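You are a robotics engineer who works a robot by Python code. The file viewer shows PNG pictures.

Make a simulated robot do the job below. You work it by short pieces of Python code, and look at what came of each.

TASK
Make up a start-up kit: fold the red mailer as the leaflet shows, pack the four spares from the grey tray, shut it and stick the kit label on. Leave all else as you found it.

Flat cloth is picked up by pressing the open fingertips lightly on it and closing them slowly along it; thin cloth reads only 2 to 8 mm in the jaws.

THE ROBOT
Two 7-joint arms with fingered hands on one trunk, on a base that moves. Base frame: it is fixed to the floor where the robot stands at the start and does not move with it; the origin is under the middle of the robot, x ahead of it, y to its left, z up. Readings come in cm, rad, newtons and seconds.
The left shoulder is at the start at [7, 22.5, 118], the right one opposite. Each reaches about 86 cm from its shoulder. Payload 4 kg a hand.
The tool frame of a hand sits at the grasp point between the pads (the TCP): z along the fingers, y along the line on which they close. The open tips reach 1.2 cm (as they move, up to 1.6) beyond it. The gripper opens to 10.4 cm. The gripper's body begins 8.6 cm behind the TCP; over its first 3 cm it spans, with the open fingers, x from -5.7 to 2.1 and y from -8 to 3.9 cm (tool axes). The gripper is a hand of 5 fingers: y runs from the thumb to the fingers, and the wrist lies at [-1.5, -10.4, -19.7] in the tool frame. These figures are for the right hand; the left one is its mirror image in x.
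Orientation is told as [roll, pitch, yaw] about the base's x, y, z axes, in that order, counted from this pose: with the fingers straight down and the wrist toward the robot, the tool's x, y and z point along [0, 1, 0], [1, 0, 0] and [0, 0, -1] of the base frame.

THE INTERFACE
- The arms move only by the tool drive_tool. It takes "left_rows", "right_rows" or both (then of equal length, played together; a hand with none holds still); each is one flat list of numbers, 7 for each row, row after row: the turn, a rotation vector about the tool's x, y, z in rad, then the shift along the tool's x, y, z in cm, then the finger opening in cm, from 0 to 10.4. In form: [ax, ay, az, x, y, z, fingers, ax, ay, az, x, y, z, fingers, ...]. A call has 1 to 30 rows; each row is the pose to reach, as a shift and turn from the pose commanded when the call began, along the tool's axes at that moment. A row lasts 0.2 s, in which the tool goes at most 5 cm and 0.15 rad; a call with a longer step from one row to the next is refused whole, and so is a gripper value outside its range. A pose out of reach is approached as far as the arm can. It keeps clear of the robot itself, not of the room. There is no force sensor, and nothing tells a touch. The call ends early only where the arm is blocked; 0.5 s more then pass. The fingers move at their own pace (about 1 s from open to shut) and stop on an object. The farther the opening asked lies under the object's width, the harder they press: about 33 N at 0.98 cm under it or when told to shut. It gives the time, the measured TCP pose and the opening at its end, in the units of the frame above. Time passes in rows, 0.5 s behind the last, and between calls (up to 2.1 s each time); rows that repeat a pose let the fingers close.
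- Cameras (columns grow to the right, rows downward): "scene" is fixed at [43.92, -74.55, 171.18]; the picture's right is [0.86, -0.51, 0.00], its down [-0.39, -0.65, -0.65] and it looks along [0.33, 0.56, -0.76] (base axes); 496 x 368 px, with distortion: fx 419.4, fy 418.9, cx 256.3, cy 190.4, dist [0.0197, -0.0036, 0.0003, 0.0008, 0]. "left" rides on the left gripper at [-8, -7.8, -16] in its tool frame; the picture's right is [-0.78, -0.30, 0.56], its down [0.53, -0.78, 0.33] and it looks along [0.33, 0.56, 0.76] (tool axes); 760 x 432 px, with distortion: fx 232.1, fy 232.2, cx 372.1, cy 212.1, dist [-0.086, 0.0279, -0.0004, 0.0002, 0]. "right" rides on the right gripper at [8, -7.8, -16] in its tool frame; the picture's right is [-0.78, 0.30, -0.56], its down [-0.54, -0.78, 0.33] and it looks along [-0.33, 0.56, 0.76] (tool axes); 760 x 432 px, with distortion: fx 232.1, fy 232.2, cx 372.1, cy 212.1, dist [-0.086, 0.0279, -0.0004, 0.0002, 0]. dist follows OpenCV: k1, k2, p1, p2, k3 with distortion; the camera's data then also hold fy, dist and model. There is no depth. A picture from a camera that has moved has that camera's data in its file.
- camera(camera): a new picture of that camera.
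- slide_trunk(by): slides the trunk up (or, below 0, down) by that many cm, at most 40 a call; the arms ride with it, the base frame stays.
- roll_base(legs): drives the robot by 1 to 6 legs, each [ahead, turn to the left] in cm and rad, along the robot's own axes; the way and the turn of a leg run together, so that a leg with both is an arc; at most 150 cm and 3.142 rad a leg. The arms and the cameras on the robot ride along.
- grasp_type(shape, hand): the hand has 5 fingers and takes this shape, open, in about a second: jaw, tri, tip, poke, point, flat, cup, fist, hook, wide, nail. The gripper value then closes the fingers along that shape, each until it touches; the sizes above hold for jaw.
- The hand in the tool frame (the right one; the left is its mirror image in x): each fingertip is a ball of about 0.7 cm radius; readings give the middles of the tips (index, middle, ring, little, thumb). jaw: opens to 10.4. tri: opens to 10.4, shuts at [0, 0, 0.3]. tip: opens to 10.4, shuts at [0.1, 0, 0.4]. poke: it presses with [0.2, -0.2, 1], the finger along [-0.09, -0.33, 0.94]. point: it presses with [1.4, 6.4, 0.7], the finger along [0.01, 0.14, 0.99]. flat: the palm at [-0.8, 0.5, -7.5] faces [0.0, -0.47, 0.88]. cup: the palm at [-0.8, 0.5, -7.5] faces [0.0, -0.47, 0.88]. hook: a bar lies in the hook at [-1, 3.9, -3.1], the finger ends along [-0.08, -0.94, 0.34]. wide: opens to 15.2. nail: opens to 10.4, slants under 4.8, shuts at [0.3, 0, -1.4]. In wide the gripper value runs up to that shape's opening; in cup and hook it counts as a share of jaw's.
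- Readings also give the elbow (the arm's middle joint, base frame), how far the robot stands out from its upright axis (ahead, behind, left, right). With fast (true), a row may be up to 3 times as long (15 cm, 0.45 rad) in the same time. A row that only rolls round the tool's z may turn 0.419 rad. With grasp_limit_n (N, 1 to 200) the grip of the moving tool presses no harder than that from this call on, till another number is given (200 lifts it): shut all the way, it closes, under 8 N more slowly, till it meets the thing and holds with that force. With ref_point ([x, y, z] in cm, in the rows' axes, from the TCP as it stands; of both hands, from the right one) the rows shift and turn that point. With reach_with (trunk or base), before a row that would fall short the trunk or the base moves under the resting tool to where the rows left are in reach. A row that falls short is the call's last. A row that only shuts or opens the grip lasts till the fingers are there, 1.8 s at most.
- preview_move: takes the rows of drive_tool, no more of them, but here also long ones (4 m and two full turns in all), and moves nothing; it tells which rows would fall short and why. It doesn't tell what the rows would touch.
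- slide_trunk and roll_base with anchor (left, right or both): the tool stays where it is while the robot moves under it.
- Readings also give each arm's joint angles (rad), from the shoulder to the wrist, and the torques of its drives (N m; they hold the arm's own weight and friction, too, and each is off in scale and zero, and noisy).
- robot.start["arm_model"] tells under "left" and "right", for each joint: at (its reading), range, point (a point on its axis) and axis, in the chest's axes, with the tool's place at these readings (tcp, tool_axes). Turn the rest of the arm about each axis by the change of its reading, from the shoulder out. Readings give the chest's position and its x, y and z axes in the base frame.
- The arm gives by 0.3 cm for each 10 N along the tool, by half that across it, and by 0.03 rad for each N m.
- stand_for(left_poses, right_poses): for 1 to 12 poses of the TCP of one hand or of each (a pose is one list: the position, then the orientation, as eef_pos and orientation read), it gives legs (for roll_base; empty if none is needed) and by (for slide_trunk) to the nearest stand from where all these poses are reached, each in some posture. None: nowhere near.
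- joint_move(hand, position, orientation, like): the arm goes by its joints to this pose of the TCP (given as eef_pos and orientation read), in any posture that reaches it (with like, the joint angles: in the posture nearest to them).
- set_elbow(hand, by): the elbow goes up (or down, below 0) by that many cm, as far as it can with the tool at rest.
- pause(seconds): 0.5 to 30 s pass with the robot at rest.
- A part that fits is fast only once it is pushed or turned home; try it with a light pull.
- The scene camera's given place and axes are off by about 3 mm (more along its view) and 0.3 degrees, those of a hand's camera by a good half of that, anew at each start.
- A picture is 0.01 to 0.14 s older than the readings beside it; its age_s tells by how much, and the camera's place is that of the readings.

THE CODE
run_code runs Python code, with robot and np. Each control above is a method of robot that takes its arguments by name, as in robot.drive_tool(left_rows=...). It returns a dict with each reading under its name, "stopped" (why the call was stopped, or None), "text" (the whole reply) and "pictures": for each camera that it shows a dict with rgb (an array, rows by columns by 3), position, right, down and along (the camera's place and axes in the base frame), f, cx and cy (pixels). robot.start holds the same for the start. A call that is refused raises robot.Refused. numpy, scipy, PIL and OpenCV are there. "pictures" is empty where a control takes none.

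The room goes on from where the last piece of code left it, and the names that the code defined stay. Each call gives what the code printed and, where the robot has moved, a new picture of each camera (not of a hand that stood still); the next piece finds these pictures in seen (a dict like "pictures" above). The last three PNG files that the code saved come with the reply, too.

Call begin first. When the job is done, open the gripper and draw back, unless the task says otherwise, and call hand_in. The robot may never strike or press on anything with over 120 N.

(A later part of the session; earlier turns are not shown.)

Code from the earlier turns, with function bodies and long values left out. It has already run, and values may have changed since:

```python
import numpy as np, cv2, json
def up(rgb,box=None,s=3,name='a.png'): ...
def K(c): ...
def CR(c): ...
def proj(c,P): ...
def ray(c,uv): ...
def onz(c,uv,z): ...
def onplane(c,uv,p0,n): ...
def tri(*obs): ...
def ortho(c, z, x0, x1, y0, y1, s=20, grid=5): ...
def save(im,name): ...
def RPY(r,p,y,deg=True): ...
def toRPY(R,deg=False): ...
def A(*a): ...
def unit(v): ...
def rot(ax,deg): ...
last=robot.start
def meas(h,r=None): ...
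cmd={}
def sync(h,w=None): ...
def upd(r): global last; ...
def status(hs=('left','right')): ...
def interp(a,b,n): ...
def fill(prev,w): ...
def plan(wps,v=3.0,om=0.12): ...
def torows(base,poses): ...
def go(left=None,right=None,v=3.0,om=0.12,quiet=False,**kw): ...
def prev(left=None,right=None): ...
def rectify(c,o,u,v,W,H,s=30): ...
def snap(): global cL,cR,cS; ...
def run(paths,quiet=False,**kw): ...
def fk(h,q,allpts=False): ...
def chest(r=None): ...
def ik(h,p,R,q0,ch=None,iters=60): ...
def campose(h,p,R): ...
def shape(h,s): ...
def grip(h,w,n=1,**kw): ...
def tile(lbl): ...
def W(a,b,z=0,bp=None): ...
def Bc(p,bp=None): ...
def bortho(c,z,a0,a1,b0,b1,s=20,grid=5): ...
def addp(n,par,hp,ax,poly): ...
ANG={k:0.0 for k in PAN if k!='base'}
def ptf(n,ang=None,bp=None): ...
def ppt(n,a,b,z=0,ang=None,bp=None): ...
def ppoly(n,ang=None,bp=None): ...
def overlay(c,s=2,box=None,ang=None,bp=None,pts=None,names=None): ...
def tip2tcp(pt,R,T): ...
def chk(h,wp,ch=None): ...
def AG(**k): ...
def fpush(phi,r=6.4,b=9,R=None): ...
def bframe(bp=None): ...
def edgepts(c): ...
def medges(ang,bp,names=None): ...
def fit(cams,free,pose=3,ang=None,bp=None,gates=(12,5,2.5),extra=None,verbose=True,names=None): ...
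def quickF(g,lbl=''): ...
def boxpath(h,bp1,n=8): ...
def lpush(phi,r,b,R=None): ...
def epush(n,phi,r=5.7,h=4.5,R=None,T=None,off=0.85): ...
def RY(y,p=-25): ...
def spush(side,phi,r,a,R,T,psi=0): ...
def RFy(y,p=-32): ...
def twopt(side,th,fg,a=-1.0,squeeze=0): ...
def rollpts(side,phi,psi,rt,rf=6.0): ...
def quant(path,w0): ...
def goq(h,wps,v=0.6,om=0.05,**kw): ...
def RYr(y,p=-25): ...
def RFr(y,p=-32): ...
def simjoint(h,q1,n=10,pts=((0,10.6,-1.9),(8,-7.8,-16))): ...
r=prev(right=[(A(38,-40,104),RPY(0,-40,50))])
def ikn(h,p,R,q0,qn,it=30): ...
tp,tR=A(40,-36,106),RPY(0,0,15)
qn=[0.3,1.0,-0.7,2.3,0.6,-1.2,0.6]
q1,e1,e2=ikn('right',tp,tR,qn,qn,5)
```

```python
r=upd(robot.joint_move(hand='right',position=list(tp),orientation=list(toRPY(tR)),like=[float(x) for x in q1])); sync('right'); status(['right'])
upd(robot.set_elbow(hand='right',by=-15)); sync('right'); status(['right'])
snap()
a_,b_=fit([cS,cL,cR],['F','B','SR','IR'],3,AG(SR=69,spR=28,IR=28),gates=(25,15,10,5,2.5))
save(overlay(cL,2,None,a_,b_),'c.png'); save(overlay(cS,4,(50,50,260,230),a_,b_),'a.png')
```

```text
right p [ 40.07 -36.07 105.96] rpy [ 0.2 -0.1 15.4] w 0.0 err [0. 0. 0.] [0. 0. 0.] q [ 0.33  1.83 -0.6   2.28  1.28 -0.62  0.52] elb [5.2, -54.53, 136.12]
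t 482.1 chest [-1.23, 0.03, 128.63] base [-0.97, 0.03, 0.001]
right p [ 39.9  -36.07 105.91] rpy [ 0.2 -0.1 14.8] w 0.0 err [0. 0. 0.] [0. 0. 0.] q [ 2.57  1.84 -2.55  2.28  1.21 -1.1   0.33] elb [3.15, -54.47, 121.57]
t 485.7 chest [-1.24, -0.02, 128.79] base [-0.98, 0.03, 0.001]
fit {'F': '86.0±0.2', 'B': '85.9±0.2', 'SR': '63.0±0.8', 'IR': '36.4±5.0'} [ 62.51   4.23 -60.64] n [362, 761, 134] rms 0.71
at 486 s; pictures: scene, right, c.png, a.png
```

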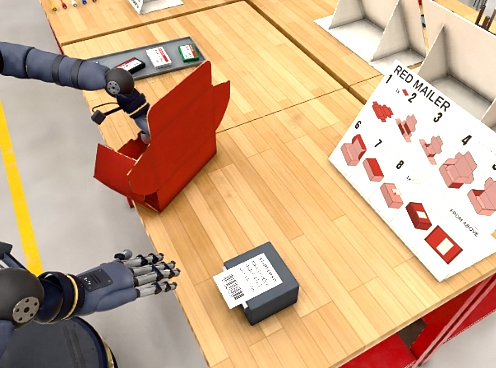

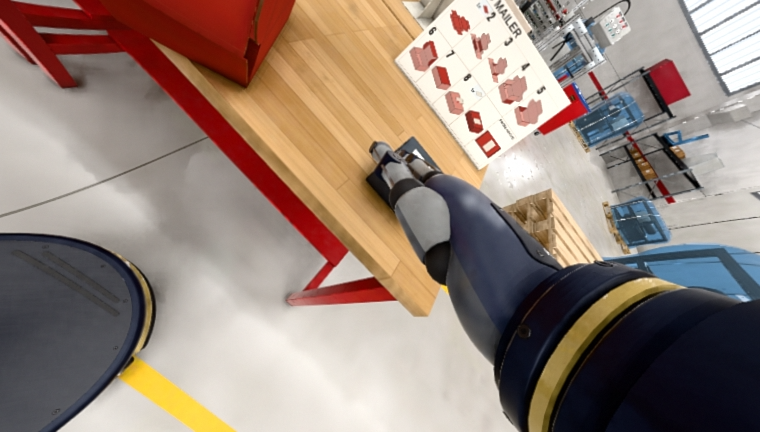

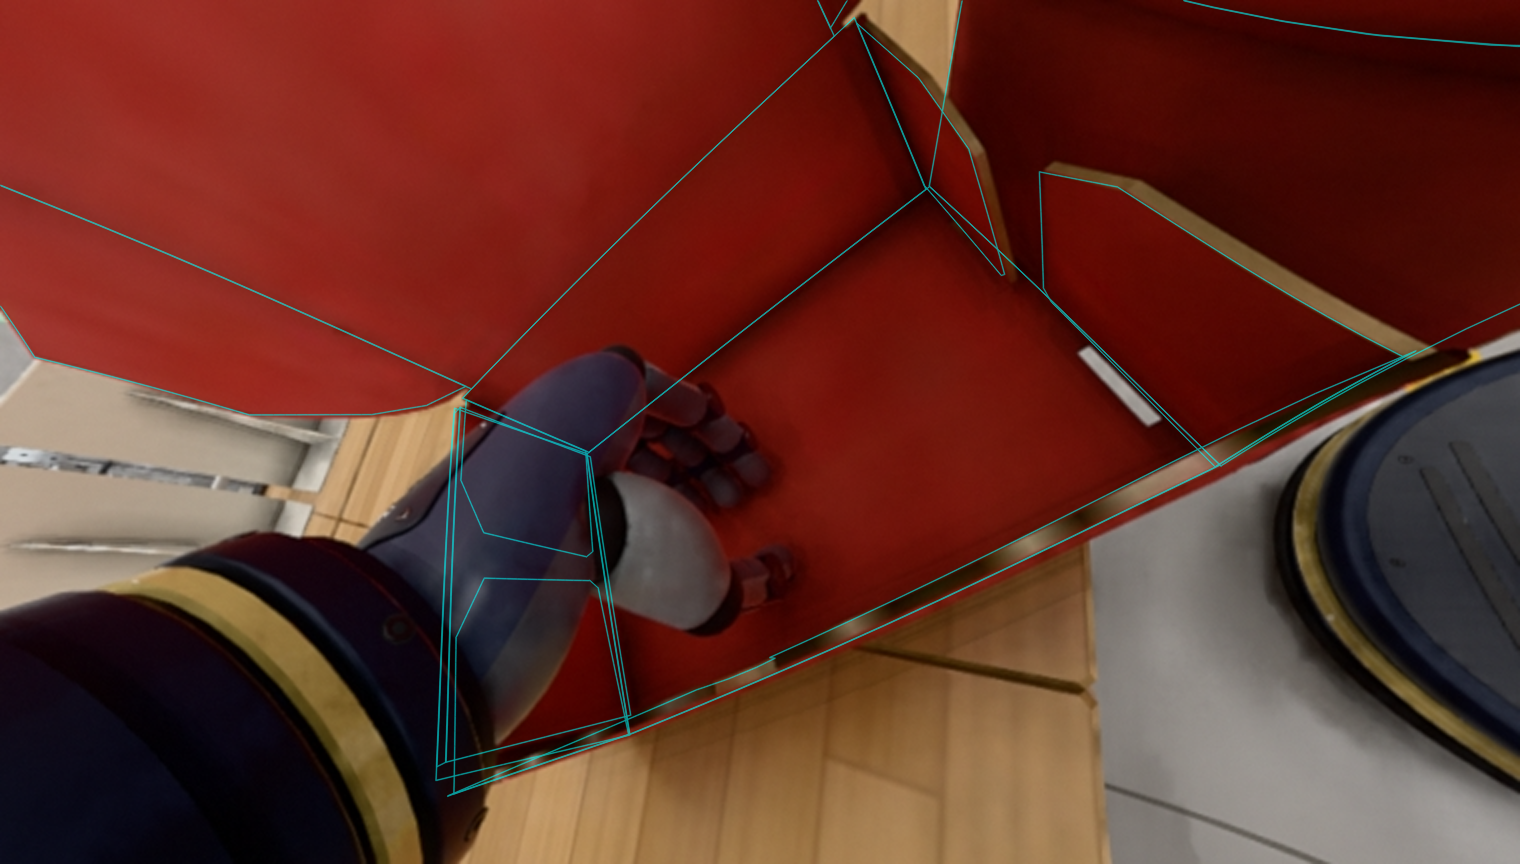

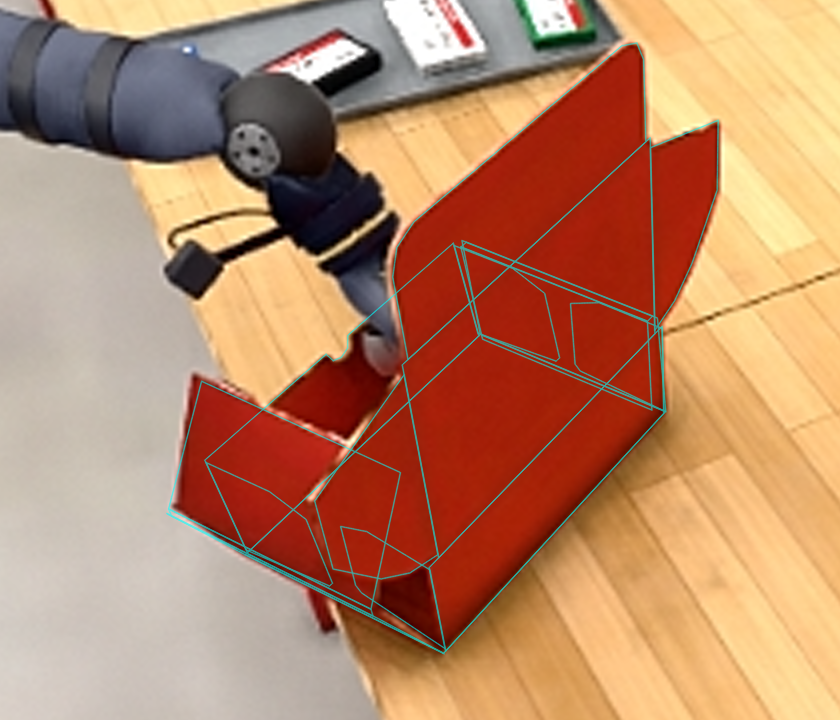

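```python
ANG.update(a_); BP=b_; ANG.update(spR=30,IR=30)
shape('right','jaw'); cmd['right'][2]=10.4; grip('right',9,2)
tp,tR=A(40,-22,98),RPY(0,-15,28)
qn=[0.0,0.8,-0.7,2.2,0.1,-0.8,0.6]
q1,e1,e2=ikn('right',tp,tR,qn,qn,5); print(q1.round(2),e1,e2)
simjoint('right',q1,pts=((0,6,0.4),(0,-6,0.4),(8,-7.8,-16)))
```

```text
[-0.02  1.29 -0.48  2.4   0.46 -0.68  0.72] 0.004458828422752531 0.00011037949267420614
0 [[46.0, -34.0, 106.0], [34.0, -37.0, 106.0], [30.0, -30.0, 122.0]] elb [  3. -55. 122.]
1 [[46.0, -37.0, 105.0], [34.0, -39.0, 105.0], [30.0, -31.0, 121.0]] elb [  3. -55. 124.]
2 [[46.0, -37.0, 105.0], [35.0, -40.0, 105.0], [30.0, -30.0, 120.0]] elb [  3. -55. 126.]
3 [[47.0, -36.0, 105.0], [35.0, -40.0, 105.0], [30.0, -29.0, 119.0]] elb [  5. -56. 128.]
4 [[47.0, -34.0, 104.0], [36.0, -39.0, 104.0], [30.0, -28.0, 118.0]] elb [  6. -56. 128.]
5 [[48.0, -31.0, 103.0], [37.0, -36.0, 103.0], [30.0, -26.0, 117.0]] elb [  8. -55. 128.]
6 [[48.0, -28.0, 102.0], [37.0, -34.0, 102.0], [30.0, -25.0, 115.0]] elb [ 10. -55. 127.]
7 [[48.0, -25.0, 101.0], [37.0, -31.0, 100.0], [29.0, -23.0, 114.0]] elb [ 10. -55. 125.]
8 [[47.0, -22.0, 100.0], [37.0, -28.0, 98.0], [28.0, -22.0, 113.0]] elb [ 10. -55. 123.]
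9 [[46.0, -20.0, 100.0], [36.0, -26.0, 97.0], [27.0, -21.0, 112.0]] elb [  9. -54. 121.]
10 [[45.0, -19.0, 99.0], [35.0, -25.0, 96.0], [26.0, -20.0, 111.0]] elb [  7. -54. 119.]
at 489 s; pictures: scene, right
```

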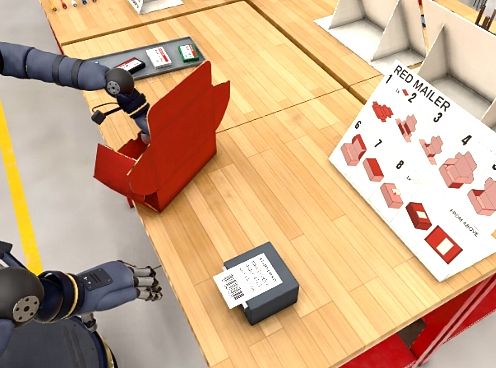

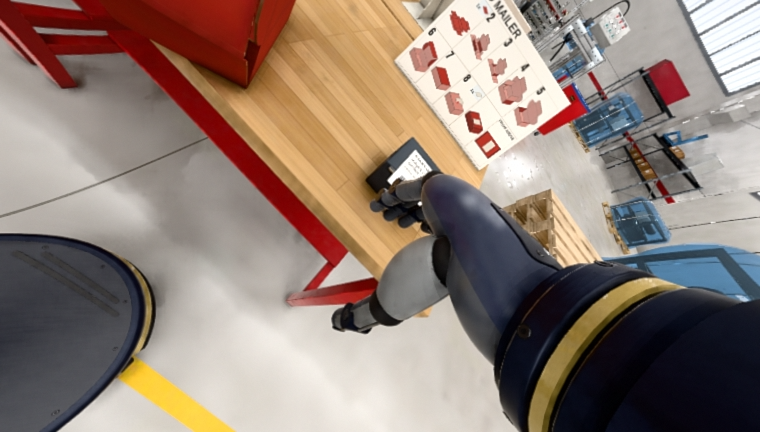

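```python
r=upd(robot.joint_move(hand='right',position=list(tp),orientation=list(toRPY(tR)),like=[float(x) for x in q1])); sync('right'); status(['right'])
def fingonly(side,phi,psi):
    t,f=rollpts(side,phi,psi,5.5); return twopt(side,(f[0]+7.3,f[1]-4.8),f)
w0=fingonly('R',55,50)
wpre=[(W(2,-25,13),w0[1],7.3),(w0[0],w0[1],7.3)]
wroll=[fingonly('R',*x) for x in ((63,58),(75,61),(87,65),(90,75))]+[twopt('R',*rollpts('R',ph,ps,rt)) for ph,ps,rt in ((90,85,5.5),(90,98,5.3),(90,110,5),(90,122,4.7),(90,135,4.4),(90,148,3.9),(90,160,3.4),(90,170,3.0))]
r=prev(right=wpre+wroll)
```

```text
right p [ 40.   -21.88  98.02] rpy [ -0.1 -15.1  28.4] w 8.78 err [0. 0. 0.] [0. 0. 0.] q [ 0.    1.3  -0.5   2.4   0.47 -0.68  0.73] elb [7.77, -53.79, 118.86]
t 494.1 chest [-1.33, -0.07, 128.6] base [-0.98, 0.03, 0.001]
every row is in reach
right fingertips at the last pose, as now bent (base frame): [[56.4, 2.4, 92.6], [57.4, 0.9, 92.6], [58.2, -0.5, 93.0], [58.9, -1.9, 94.6], [47.7, -3.2, 93.6]]
at 494 s; pictures: scene, right
```

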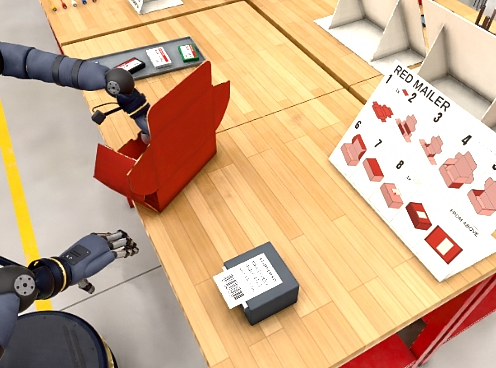

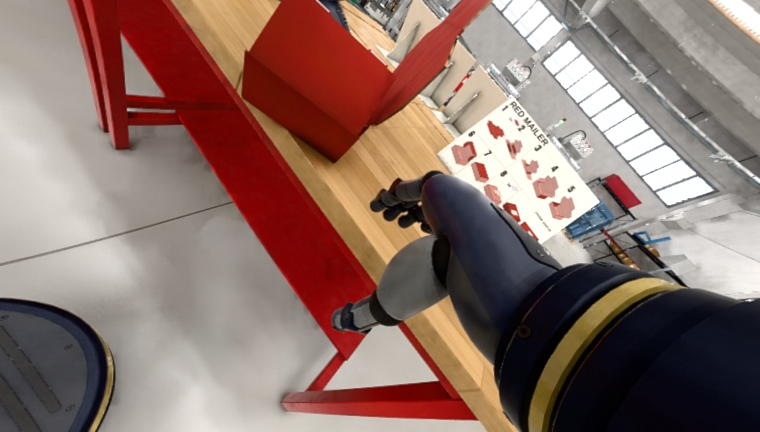

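```python
upd(robot.set_elbow(hand='right',by=-10)); sync('right'); status(['right'])
r=prev(right=wpre+wroll)
assert 'every row' in r['text']
goq('right',wpre,v=1.5,om=0.12)
goq('right',wroll[:9])
snap(); save(overlay(cL,2,None,AG(SR=90,spR=67,IR=67)),'a.png'); print(last['right_fingertips'])
```

```text
right p [ 39.99 -21.87  98.  ] rpy [  0.  -15.1  27.7] w 8.78 err [0. 0. 0.] [0. 0. 0.] q [-0.25  0.93 -0.09  2.4   0.67 -0.9   0.26] elb [3.23, -48.8, 109.04]
t 495.4 chest [-1.35, 0.02, 128.6] base [-0.98, 0.03, 0.001]
every row is in reach
right fingertips at the last pose, as now bent (base frame): [[56.2, 2.5, 92.6], [57.1, 1.1, 92.6], [58.0, -0.3, 93.0], [58.7, -1.7, 94.6], [47.5, -3.1, 93.6]]
right p [ 44.27  -5.   101.64] rpy [  0.2 -33.3  29.5] w 7.25 err [-0.06 -0.15 -0.06] [0.1 0.1 0.2] q [-0.01  0.37 -0.49  2.35  0.12 -0.92  0.24] elb [7.31, -33.73, 97.76]
t 498.6 chest [-1.38, 0.01, 128.6] base [-0.98, 0.03, 0.001]
right p [5.303e+01 7.000e-02 9.541e+01] rpy [-0.2 -5.9 29.6] w 5.04 err [-0.3  -0.14  0.06] [-0.2 -0.2  0.2] q [ 0.54  0.21 -0.72  1.8   0.32 -1.33  0.31] elb [24.08, -27.82, 101.45]
t 506.4 chest [-1.35, -0.0, 128.58] base [-0.98, 0.03, 0.001]
[[0.58, 3.27, 0.46], [-1.1, 3.47, 0.47], [-2.7, 2.98, 0.0], [-4.3, 3.09, -1.2], [-0.02, -3.23, 0.25]]
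at 507 s; pictures: scene, right, a.png
```

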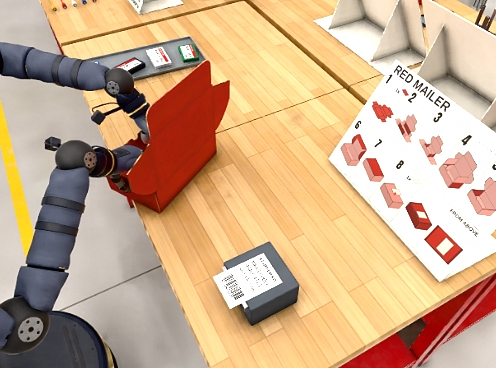

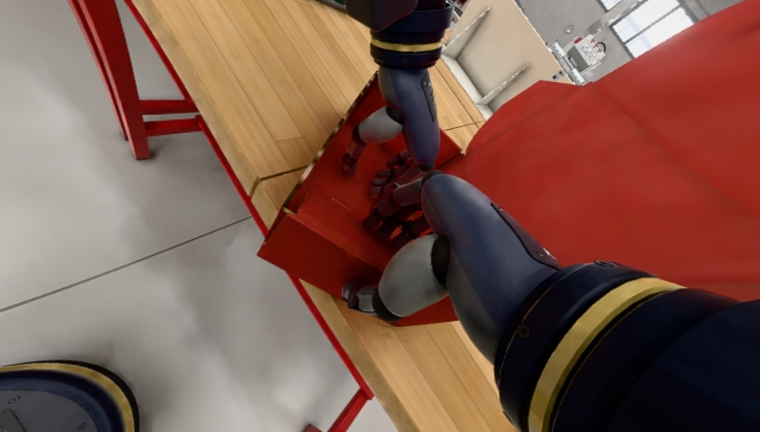

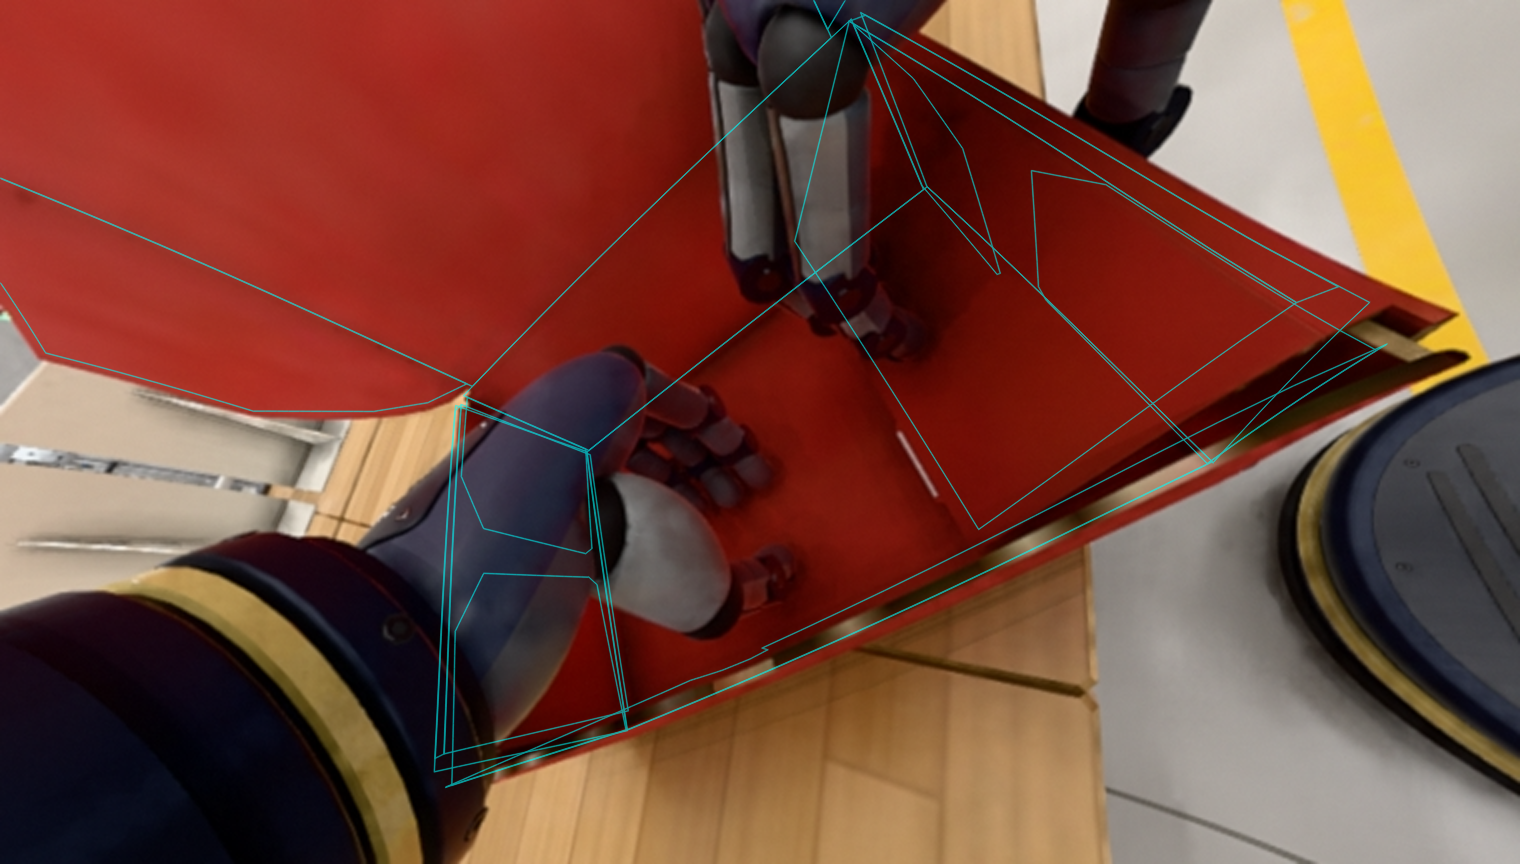

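```python
dx=bframe()[1][:,1]*0.35
goq('right',[(p+dx,R,w) for p,R,w in wroll[9:]])
c0=robot.camera(camera='left')['pictures']['left']
p,R,w=twopt('R',(13.2,3.1),(10.7,3.0))
goq('right',[(p+dx,R,0.9),(p+dx,R,0.9),(p+dx,R,0.3),(p+dx,R,0.3),(p+dx,R,0.3)])
grip('right',0.0,4); print(last['right_width'],last['right_fingertips'])
c1=robot.camera(camera='left')['pictures']['left']
c=cmd['right']
goq('right',[(c[0]+A(0,0,0.3),c[1],2.5),(c[0]+A(0,0,0.5),c[1],3.5),(c[0]+A(0,0,0.5),c[1],5.5)])
snap()
save(np.vstack([cv2.resize(x['rgb'][80:280,380:760],None,fx=2.5,fy=2.5,interpolation=cv2.INTER_CUBIC) for x in (c0,c1,cL)]),'a.png')
```

```text
right p [51.99 -0.53 93.99] rpy [-0.1  4.4 29.3] w 2.89 err [-0.43 -0.23  0.52] [ 0.1 -0.3 -0. ] q [ 0.63  0.21 -0.79  1.7   0.42 -1.46  0.35] elb [26.17, -27.84, 102.96]
t 508.4 chest [-1.6, 0.03, 128.81] base [-0.98, 0.03, 0.001]
right p [51.67 -0.62 94.  ] rpy [-0.2  2.  29.7] w 2.49 err [-0.27 -0.05  0.63] [-0.1 -0.4  0.3] q [ 0.6   0.23 -0.78  1.75  0.4  -1.42  0.36] elb [25.37, -28.81, 102.98]
t 509.9 chest [-1.56, 0.06, 128.81] base [-0.98, 0.03, 0.001]
2.44 [[0.56, 1.58, 0.16], [-1.05, 1.53, 0.12], [-2.75, 1.6, -0.12], [-4.35, 2.1, -1.21], [0.05, -1.29, -0.05]]
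right p [51.88 -0.75 93.91] rpy [-0.2  2.2 29.5] w 5.47 err [-0.06 -0.18  0.04] [-0.1 -0.2  0.2] q [ 0.6   0.23 -0.78  1.75  0.4  -1.42  0.36] elb [25.93, -28.62, 103.03]
t 513.8 chest [-1.24, -0.03, 128.71] base [-0.98, 0.03, 0.001]
at 514 s; pictures: scene, right, a.png
```

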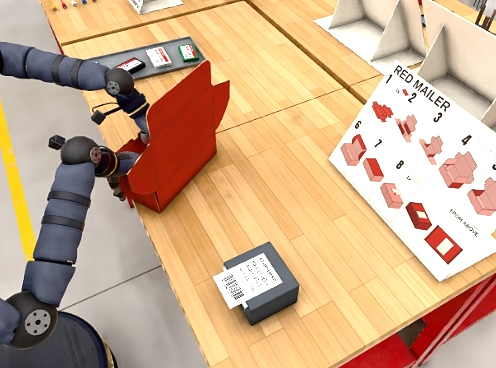

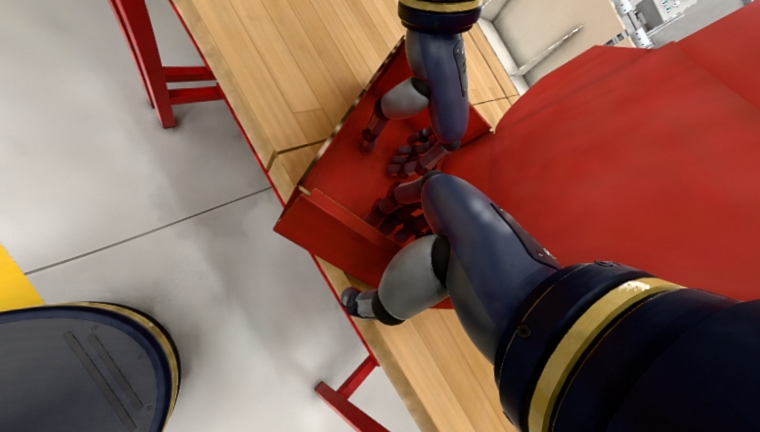

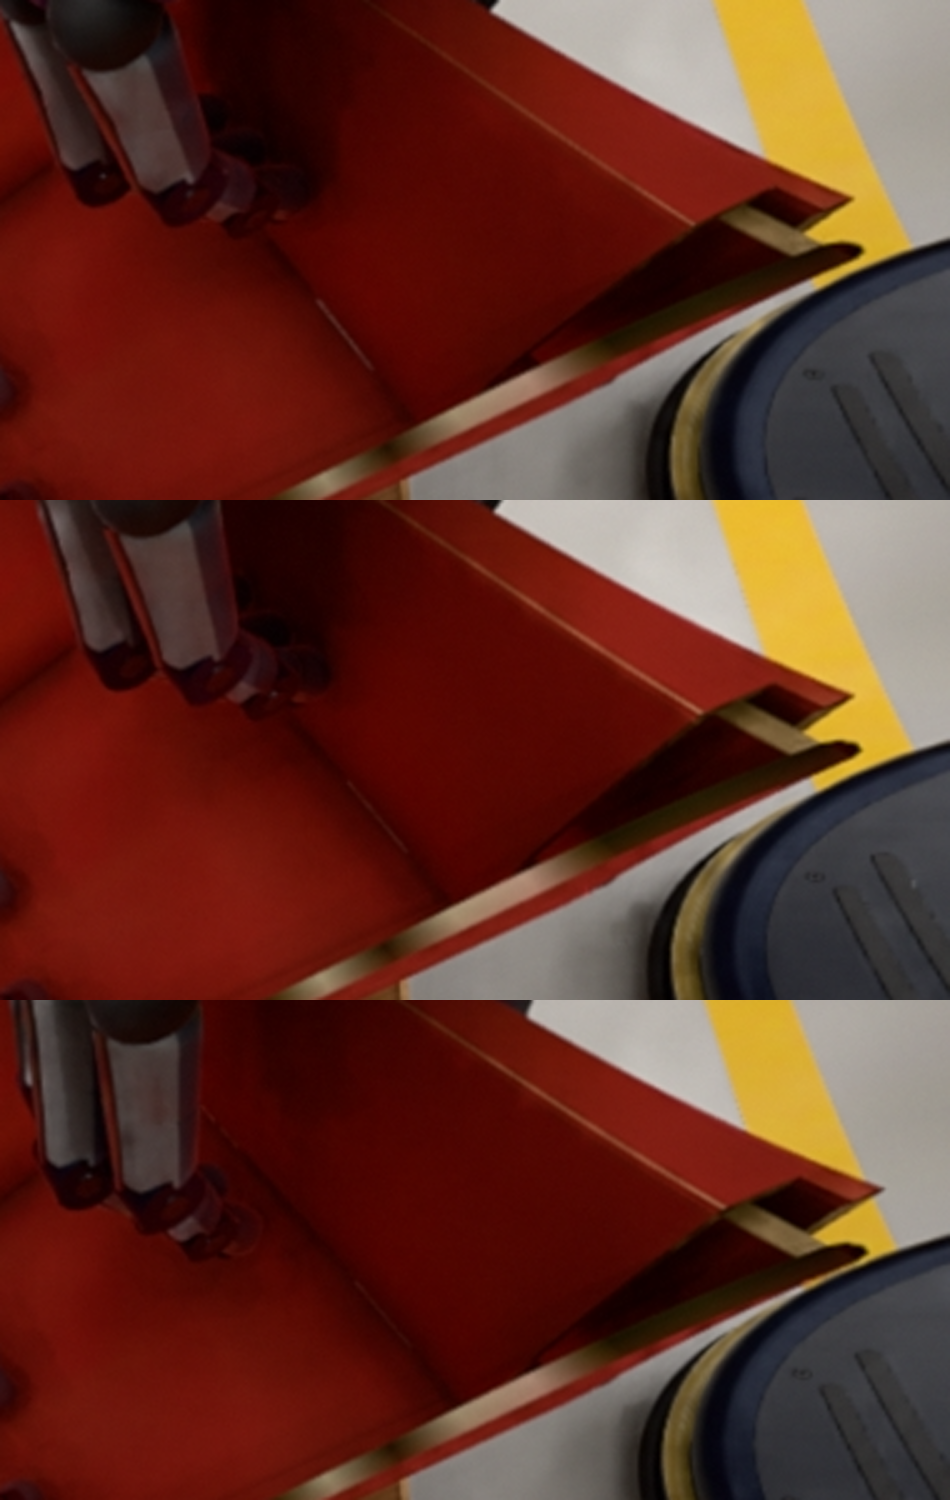

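```python
print('tab at',Bc(onz(cL,[(380+358/2.5,80+283/2.5),(380+412/2.5,80+345/2.5)],90.3)).round(2))
Rq=RPY(0,-7,BP[2]+90); pq=W(-1,-11.75,3.9)
goq('right',[(pq,Rq,5.0)],quiet=True)
grip('right',2.5,2); status(['right'])
grip('right',0,4); status(['right']); print(last['right_fingertips'])
c1=robot.camera(camera='left')['pictures']['left']
go(right=[(pq+A(0,0,0.35),Rq),(pq+A(0,0,0.35),Rq)],v=0.2); print(last['right_fingertips'])
c2=robot.camera(camera='left')['pictures']['left']
save(np.vstack([cv2.resize(x['rgb'][80:280,380:760],None,fx=3,fy=3,interpolation=cv2.INTER_CUBIC) for x in (c1,c2)]),'a.png')
```

```text
tab at [[ -3.56 -10.23   0.3 ]
 [ -5.75 -10.24   0.3 ]]
right p [51.75 -0.75 93.86] rpy [ 0.1 -7.  29.6] w 2.46 err [-0.03 -0.09 -0.04] [0.1 0.  0.3] q [ 0.5   0.29 -0.78  1.85  0.32 -1.26  0.38] elb [22.79, -30.8, 101.35]
t 517.3 chest [-1.23, -0.01, 128.71] base [-0.97, 0.03, 0.001]
right p [51.47 -0.92 93.63] rpy [ 0.1 -6.6 29.6] w 1.07 err [-0.31 -0.26 -0.27] [-0.1  0.4  0.3] q [ 0.5   0.29 -0.78  1.85  0.32 -1.26  0.38] elb [22.88, -31.06, 101.15]
t 518.8 chest [-1.26, -0.03, 128.69] base [-0.98, 0.03, 0.001]
[[0.64, 0.95, 0.28], [-1.11, 1.15, 0.05], [-2.72, 1.13, -0.1], [-4.27, 1.18, -1.23], [0.0, -0.81, 0.11]]
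right p [51.59 -0.91 93.57] rpy [ 0.2 -6.5 29.6] w 0.98 err [-0.19 -0.25 -0.68] [-0.   0.5  0.3] q [ 0.5   0.29 -0.78  1.85  0.32 -1.27  0.38] elb [22.63, -30.6, 101.39]
t 519.7 chest [-1.18, -0.1, 128.64] base [-0.97, 0.03, 0.001]
[[0.85, 0.89, 0.25], [-1.1, 1.0, 0.08], [-2.67, 1.0, 0.02], [-4.18, 1.12, -1.16], [0.05, -0.95, 0.09]]
at 520 s; pictures: scene, right, a.png
```

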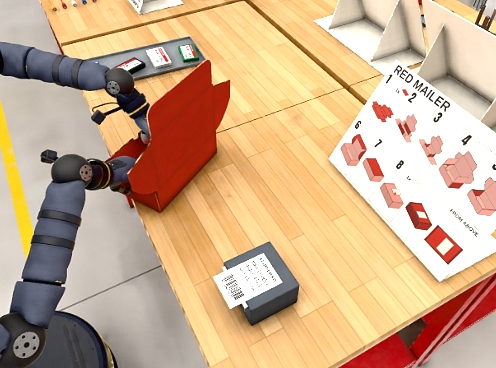

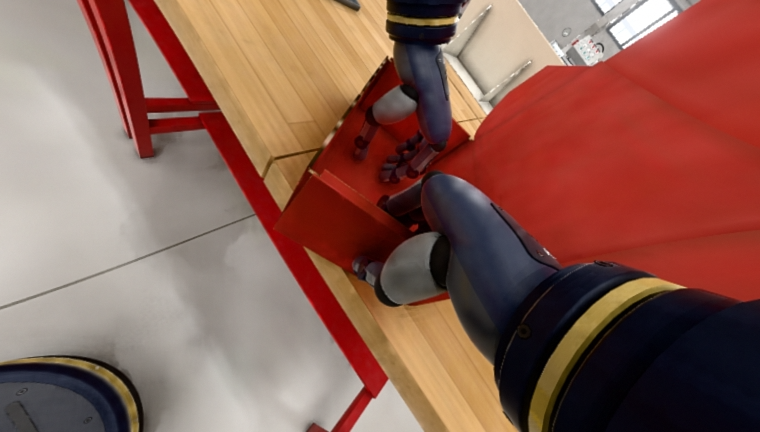

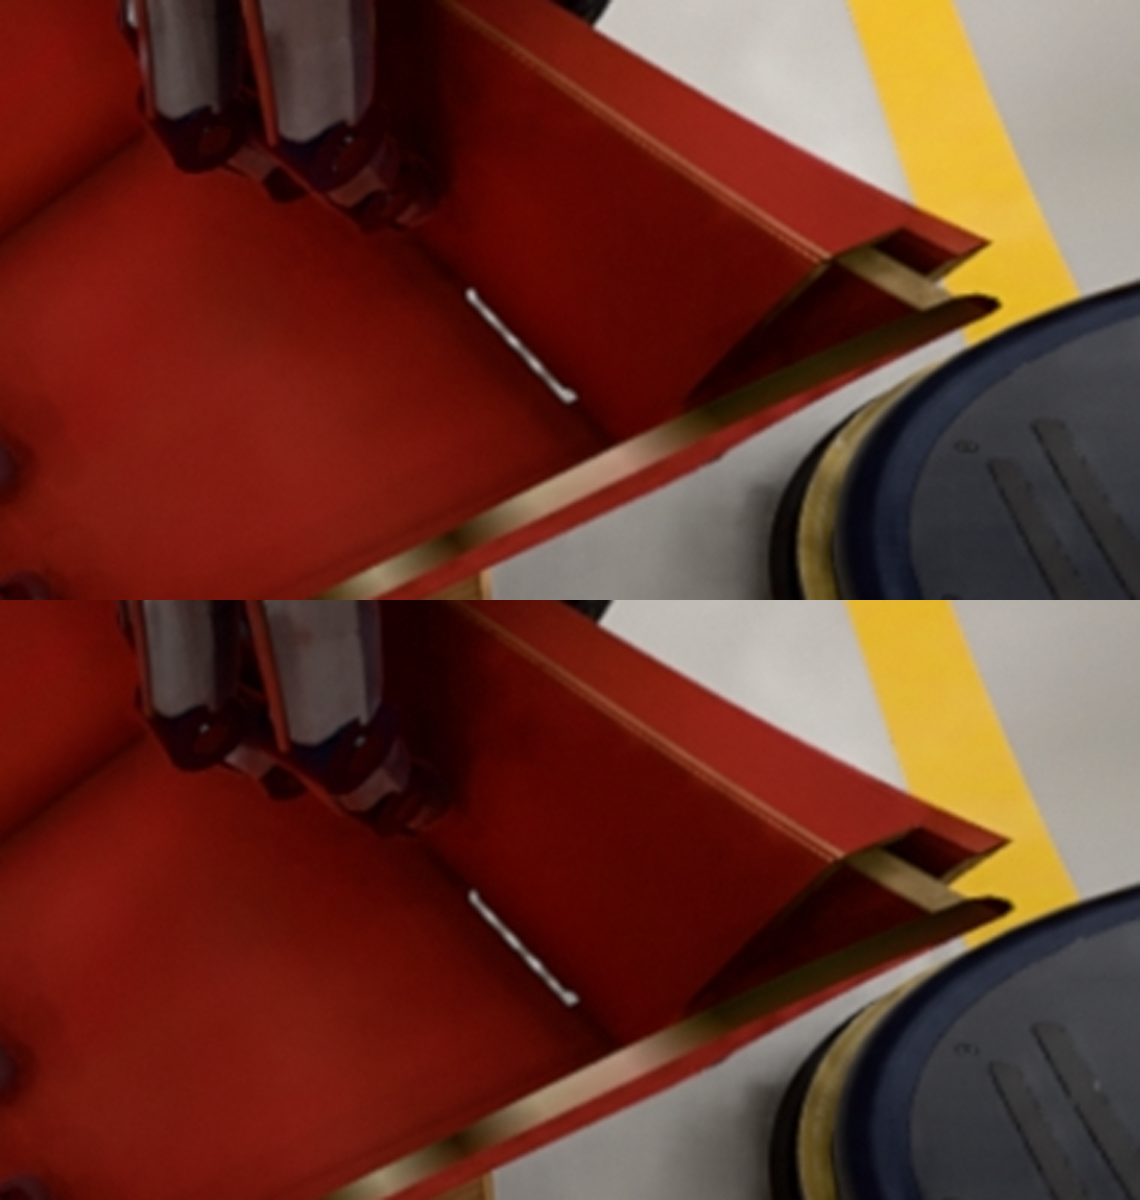

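```python
go(right=[(pq+A(0,0,-0.4),Rq),(pq+A(0,0,-0.4),Rq)],v=0.3,quiet=True)
grip('right',3,2); grip('right',5.5,2)
snap()
slots=[W(a,b,0.3) for a in (-5.7,-2.5,2.5,5.7) for b in (-11.35,-11.9)]
save(overlay(cL,4,(420,60,760,280),pts=slots,names=['base']),'a.png')
ANG.update(SR=90,spR=90,IR=90,eBR=90,eFR=90)
```

```text
at 524 s; pictures: scene, right, left, a.png
```

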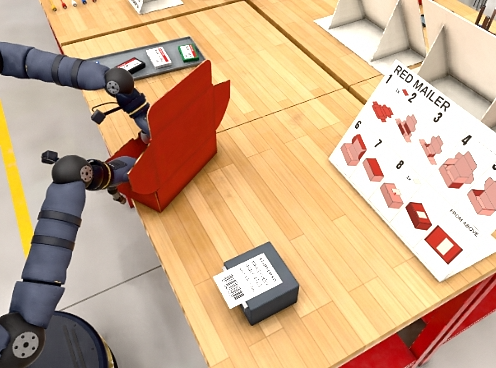

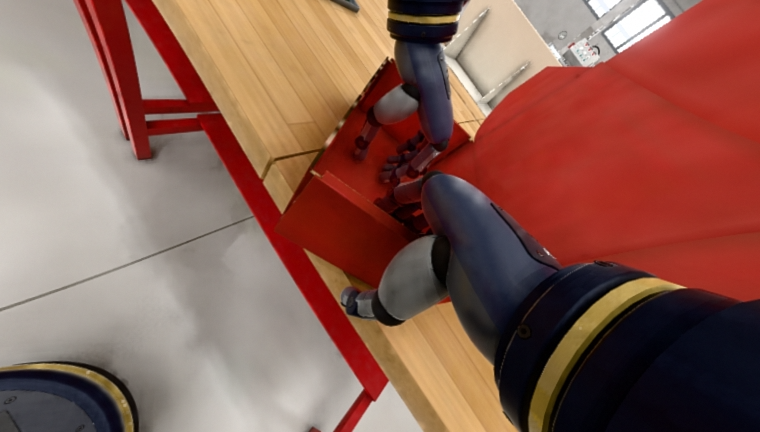

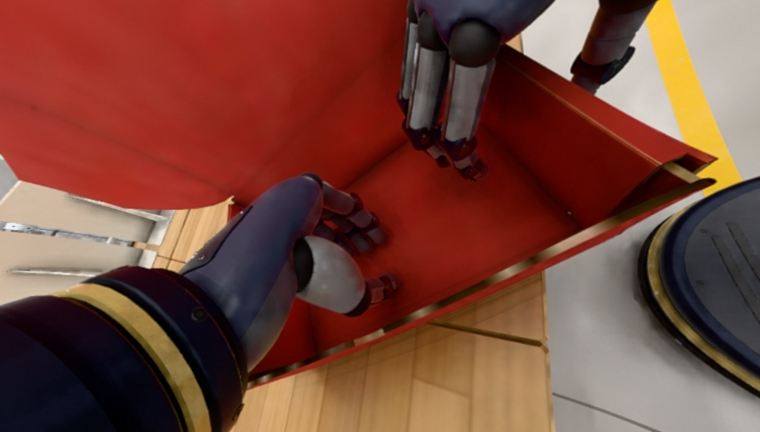

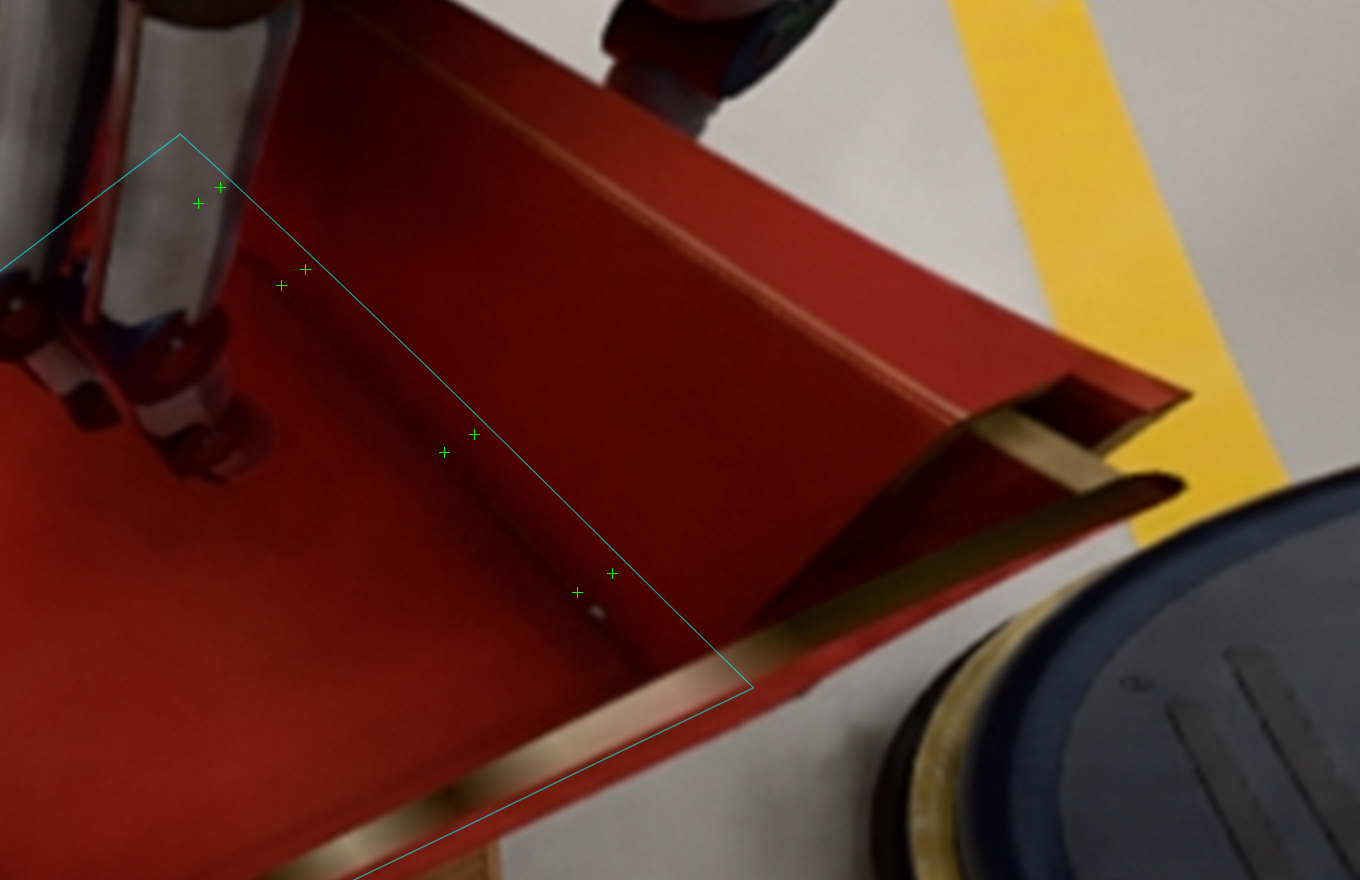

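```python
c=cmd['right']
go(right=[(c[0]+A(0,0,9),c[1]),(W(0,-22,14),c[1]),(A(50,-28,110),RPY(0,-5,35))],v=2.5,quiet=True)
c=cmd['left']; RG=RPY(0,0,BP[2])
go(left=[(c[0]+A(0,0,3),c[1]),(W(-3,2,13),RG),(W(-8.45,3,13),RG,4)],v=2,quiet=True)
snap(); a_,b_=fit([cS,cL,cR],['F','B'],3,gates=(10,5,2.5)); ANG.update(a_); BP=b_
go(left=[(W(-8.45,3,5.6),RG)],v=1.5,quiet=True)
grip('left',0,3,grasp_limit_n=22)
p2=boxpath('left',[67,8,8],8); r=prev(left=p2)
if 'every row' in r['text']:
    go(left=p2,v=1.2,om=0.06); BP=[67,7,0]
grip('left',4,3)
snap()
a_,b_=fit([cS,cL,cR],['F','B'],3,bp=BP,gates=(25,12,5,2.5))
save(overlay(cS,4,(80,20,330,240),a_,b_),'a.png')
```

```text
fit {'F': '86.8±0.5', 'B': '84.1±0.2'} [ 62.34   4.34 -60.77] n [325, 331, 572] rms 0.77
every row is in reach
left fingertips at the last pose, as now bent (base frame): [[58.7, 9.3, 95.3], [58.3, 10.9, 95.2], [58.0, 12.5, 95.6], [57.9, 14.1, 96.8], [57.4, 9.6, 95.4]]
left p [58.23  9.65 95.63] rpy [-0.4  0.1  7.9] w 0.02 err [ 0.02 -0.14  0.03] [-0.4  0.1 -0.2] q [ 1.12  0.52 -1.39  1.68  0.56 -1.38  1.33] elb [32.79, 37.27, 116.2]
t 540.3 chest [-0.96, -0.02, 128.74] base [-0.98, 0.03, 0.001]
fit {'F': '86.3±0.5', 'B': '84.8±0.3'} [66.57  8.43 15.11] n [349, 522, 381] rms 0.97
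at 542 s; pictures: scene, right, left, a.png
```

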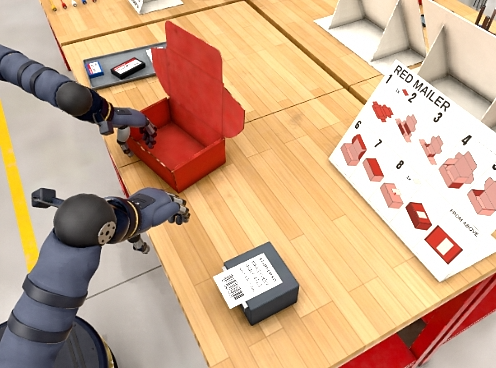

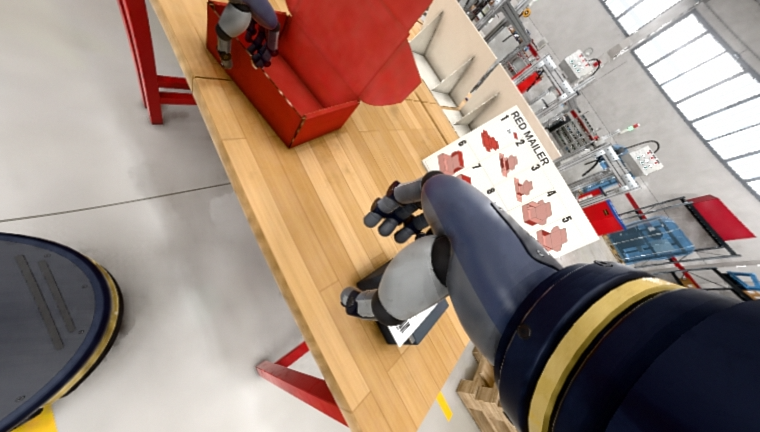

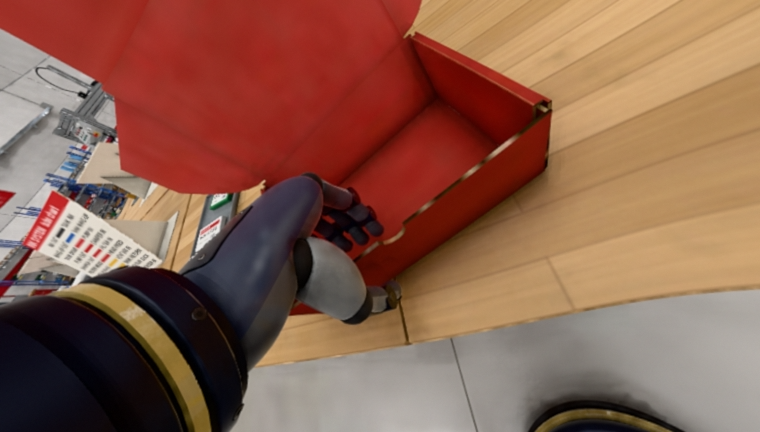

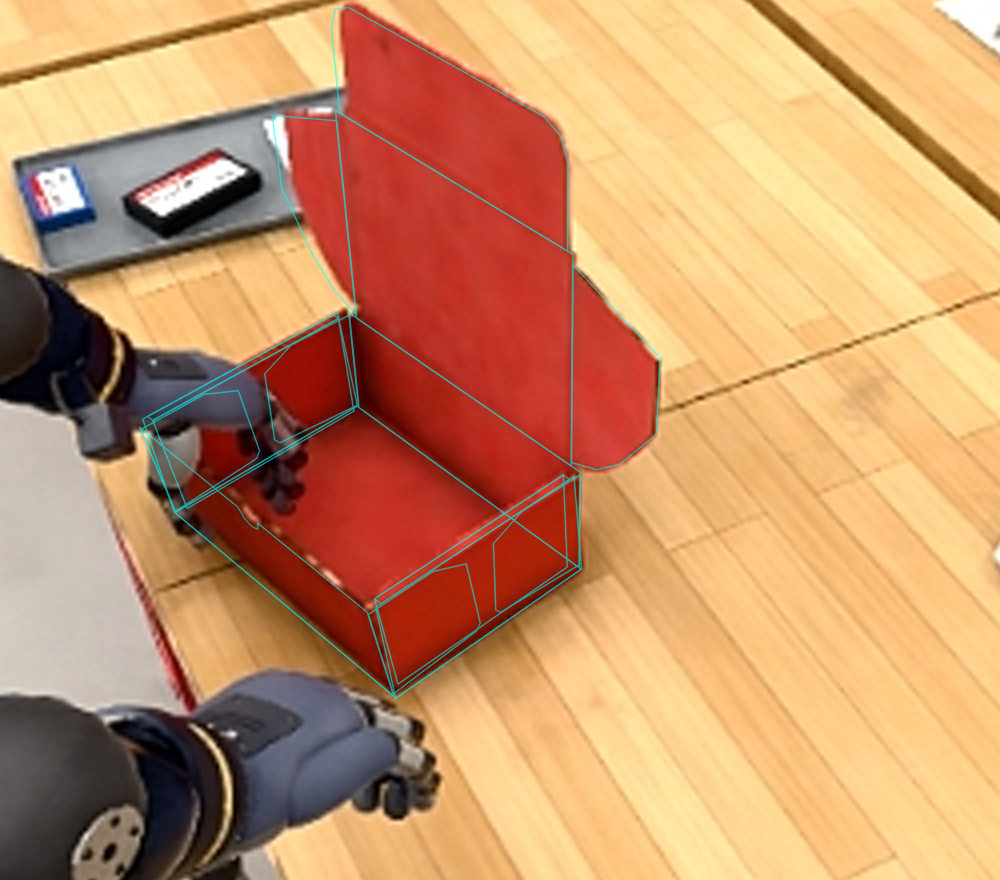

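```python
ANG.update(a_); BP=b_
c=cmd['left']
go(left=[(c[0]+A(0,0,9),c[1]),(A(56,28,110),RPY(0,0,0),8)],quiet=True)
upd(robot.roll_base(legs=[[12,0]],anchor='both')); sync('left'); sync('right')
pR,RR=W(-4,-4,13),RPY(0,-5,BP[2]+70)
r=prev(right=[(A(60,-18,110),RPY(0,-5,60)),(pR,RR)],left=[(A(66,45,108),RPY(0,0,0)),(A(72,62,106),RPY(0,5,0))])
if 'every row' in r['text']:
    go(right=[(A(60,-18,110),RPY(0,-5,60)),(pR,RR)],left=[(A(66,45,108),RPY(0,0,0)),(A(72,62,106),RPY(0,5,0))])
snap()
slots=[W(a,s*b,0.3) for a in (-5.7,-2.5,2.5,5.7) for b in (11.35,11.9) for s in (1,-1)]
save(overlay(cR,2,None,pts=slots,names=['base']),'a.png')
```

```text
every row is in reach
left fingertips at the last pose, as now bent (base frame): [[76.6, 61.4, 105.1], [76.6, 63.1, 105.1], [76.6, 64.8, 105.5], [77.0, 66.2, 107.0], [67.2, 62.0, 106.1]]
right fingertips at the last pose, as now bent (base frame): [[63.3, 6.9, 103.0], [65.0, 6.8, 103.0], [66.7, 6.7, 103.4], [68.1, 6.6, 104.6], [63.3, -0.1, 102.6]]
left p [ 71.92  62.   105.95] rpy [-0.2  5.1  0.3] w 7.9 err [-0.08  0.   -0.05] [-0.2  0.1  0.3] q [ 1.3   1.06 -1.08  0.74  1.5  -1.13 -0.4 ] elb [35.24, 50.25, 124.45]
right p [ 63.7    3.44 103.  ] rpy [ 0.1 -4.7 85.2] w 5.39 err [-0.05 -0.09  0.  ] [-0.3  0.1  0.1] q [ 0.88  0.23 -0.74  1.55  1.21 -1.44 -0.58] elb [43.65, -28.28, 109.0]
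t 551.9 chest [10.98, -0.06, 128.5] base [10.71, 0.01, 0.002]
at 552 s; pictures: scene, right, left, a.png
```

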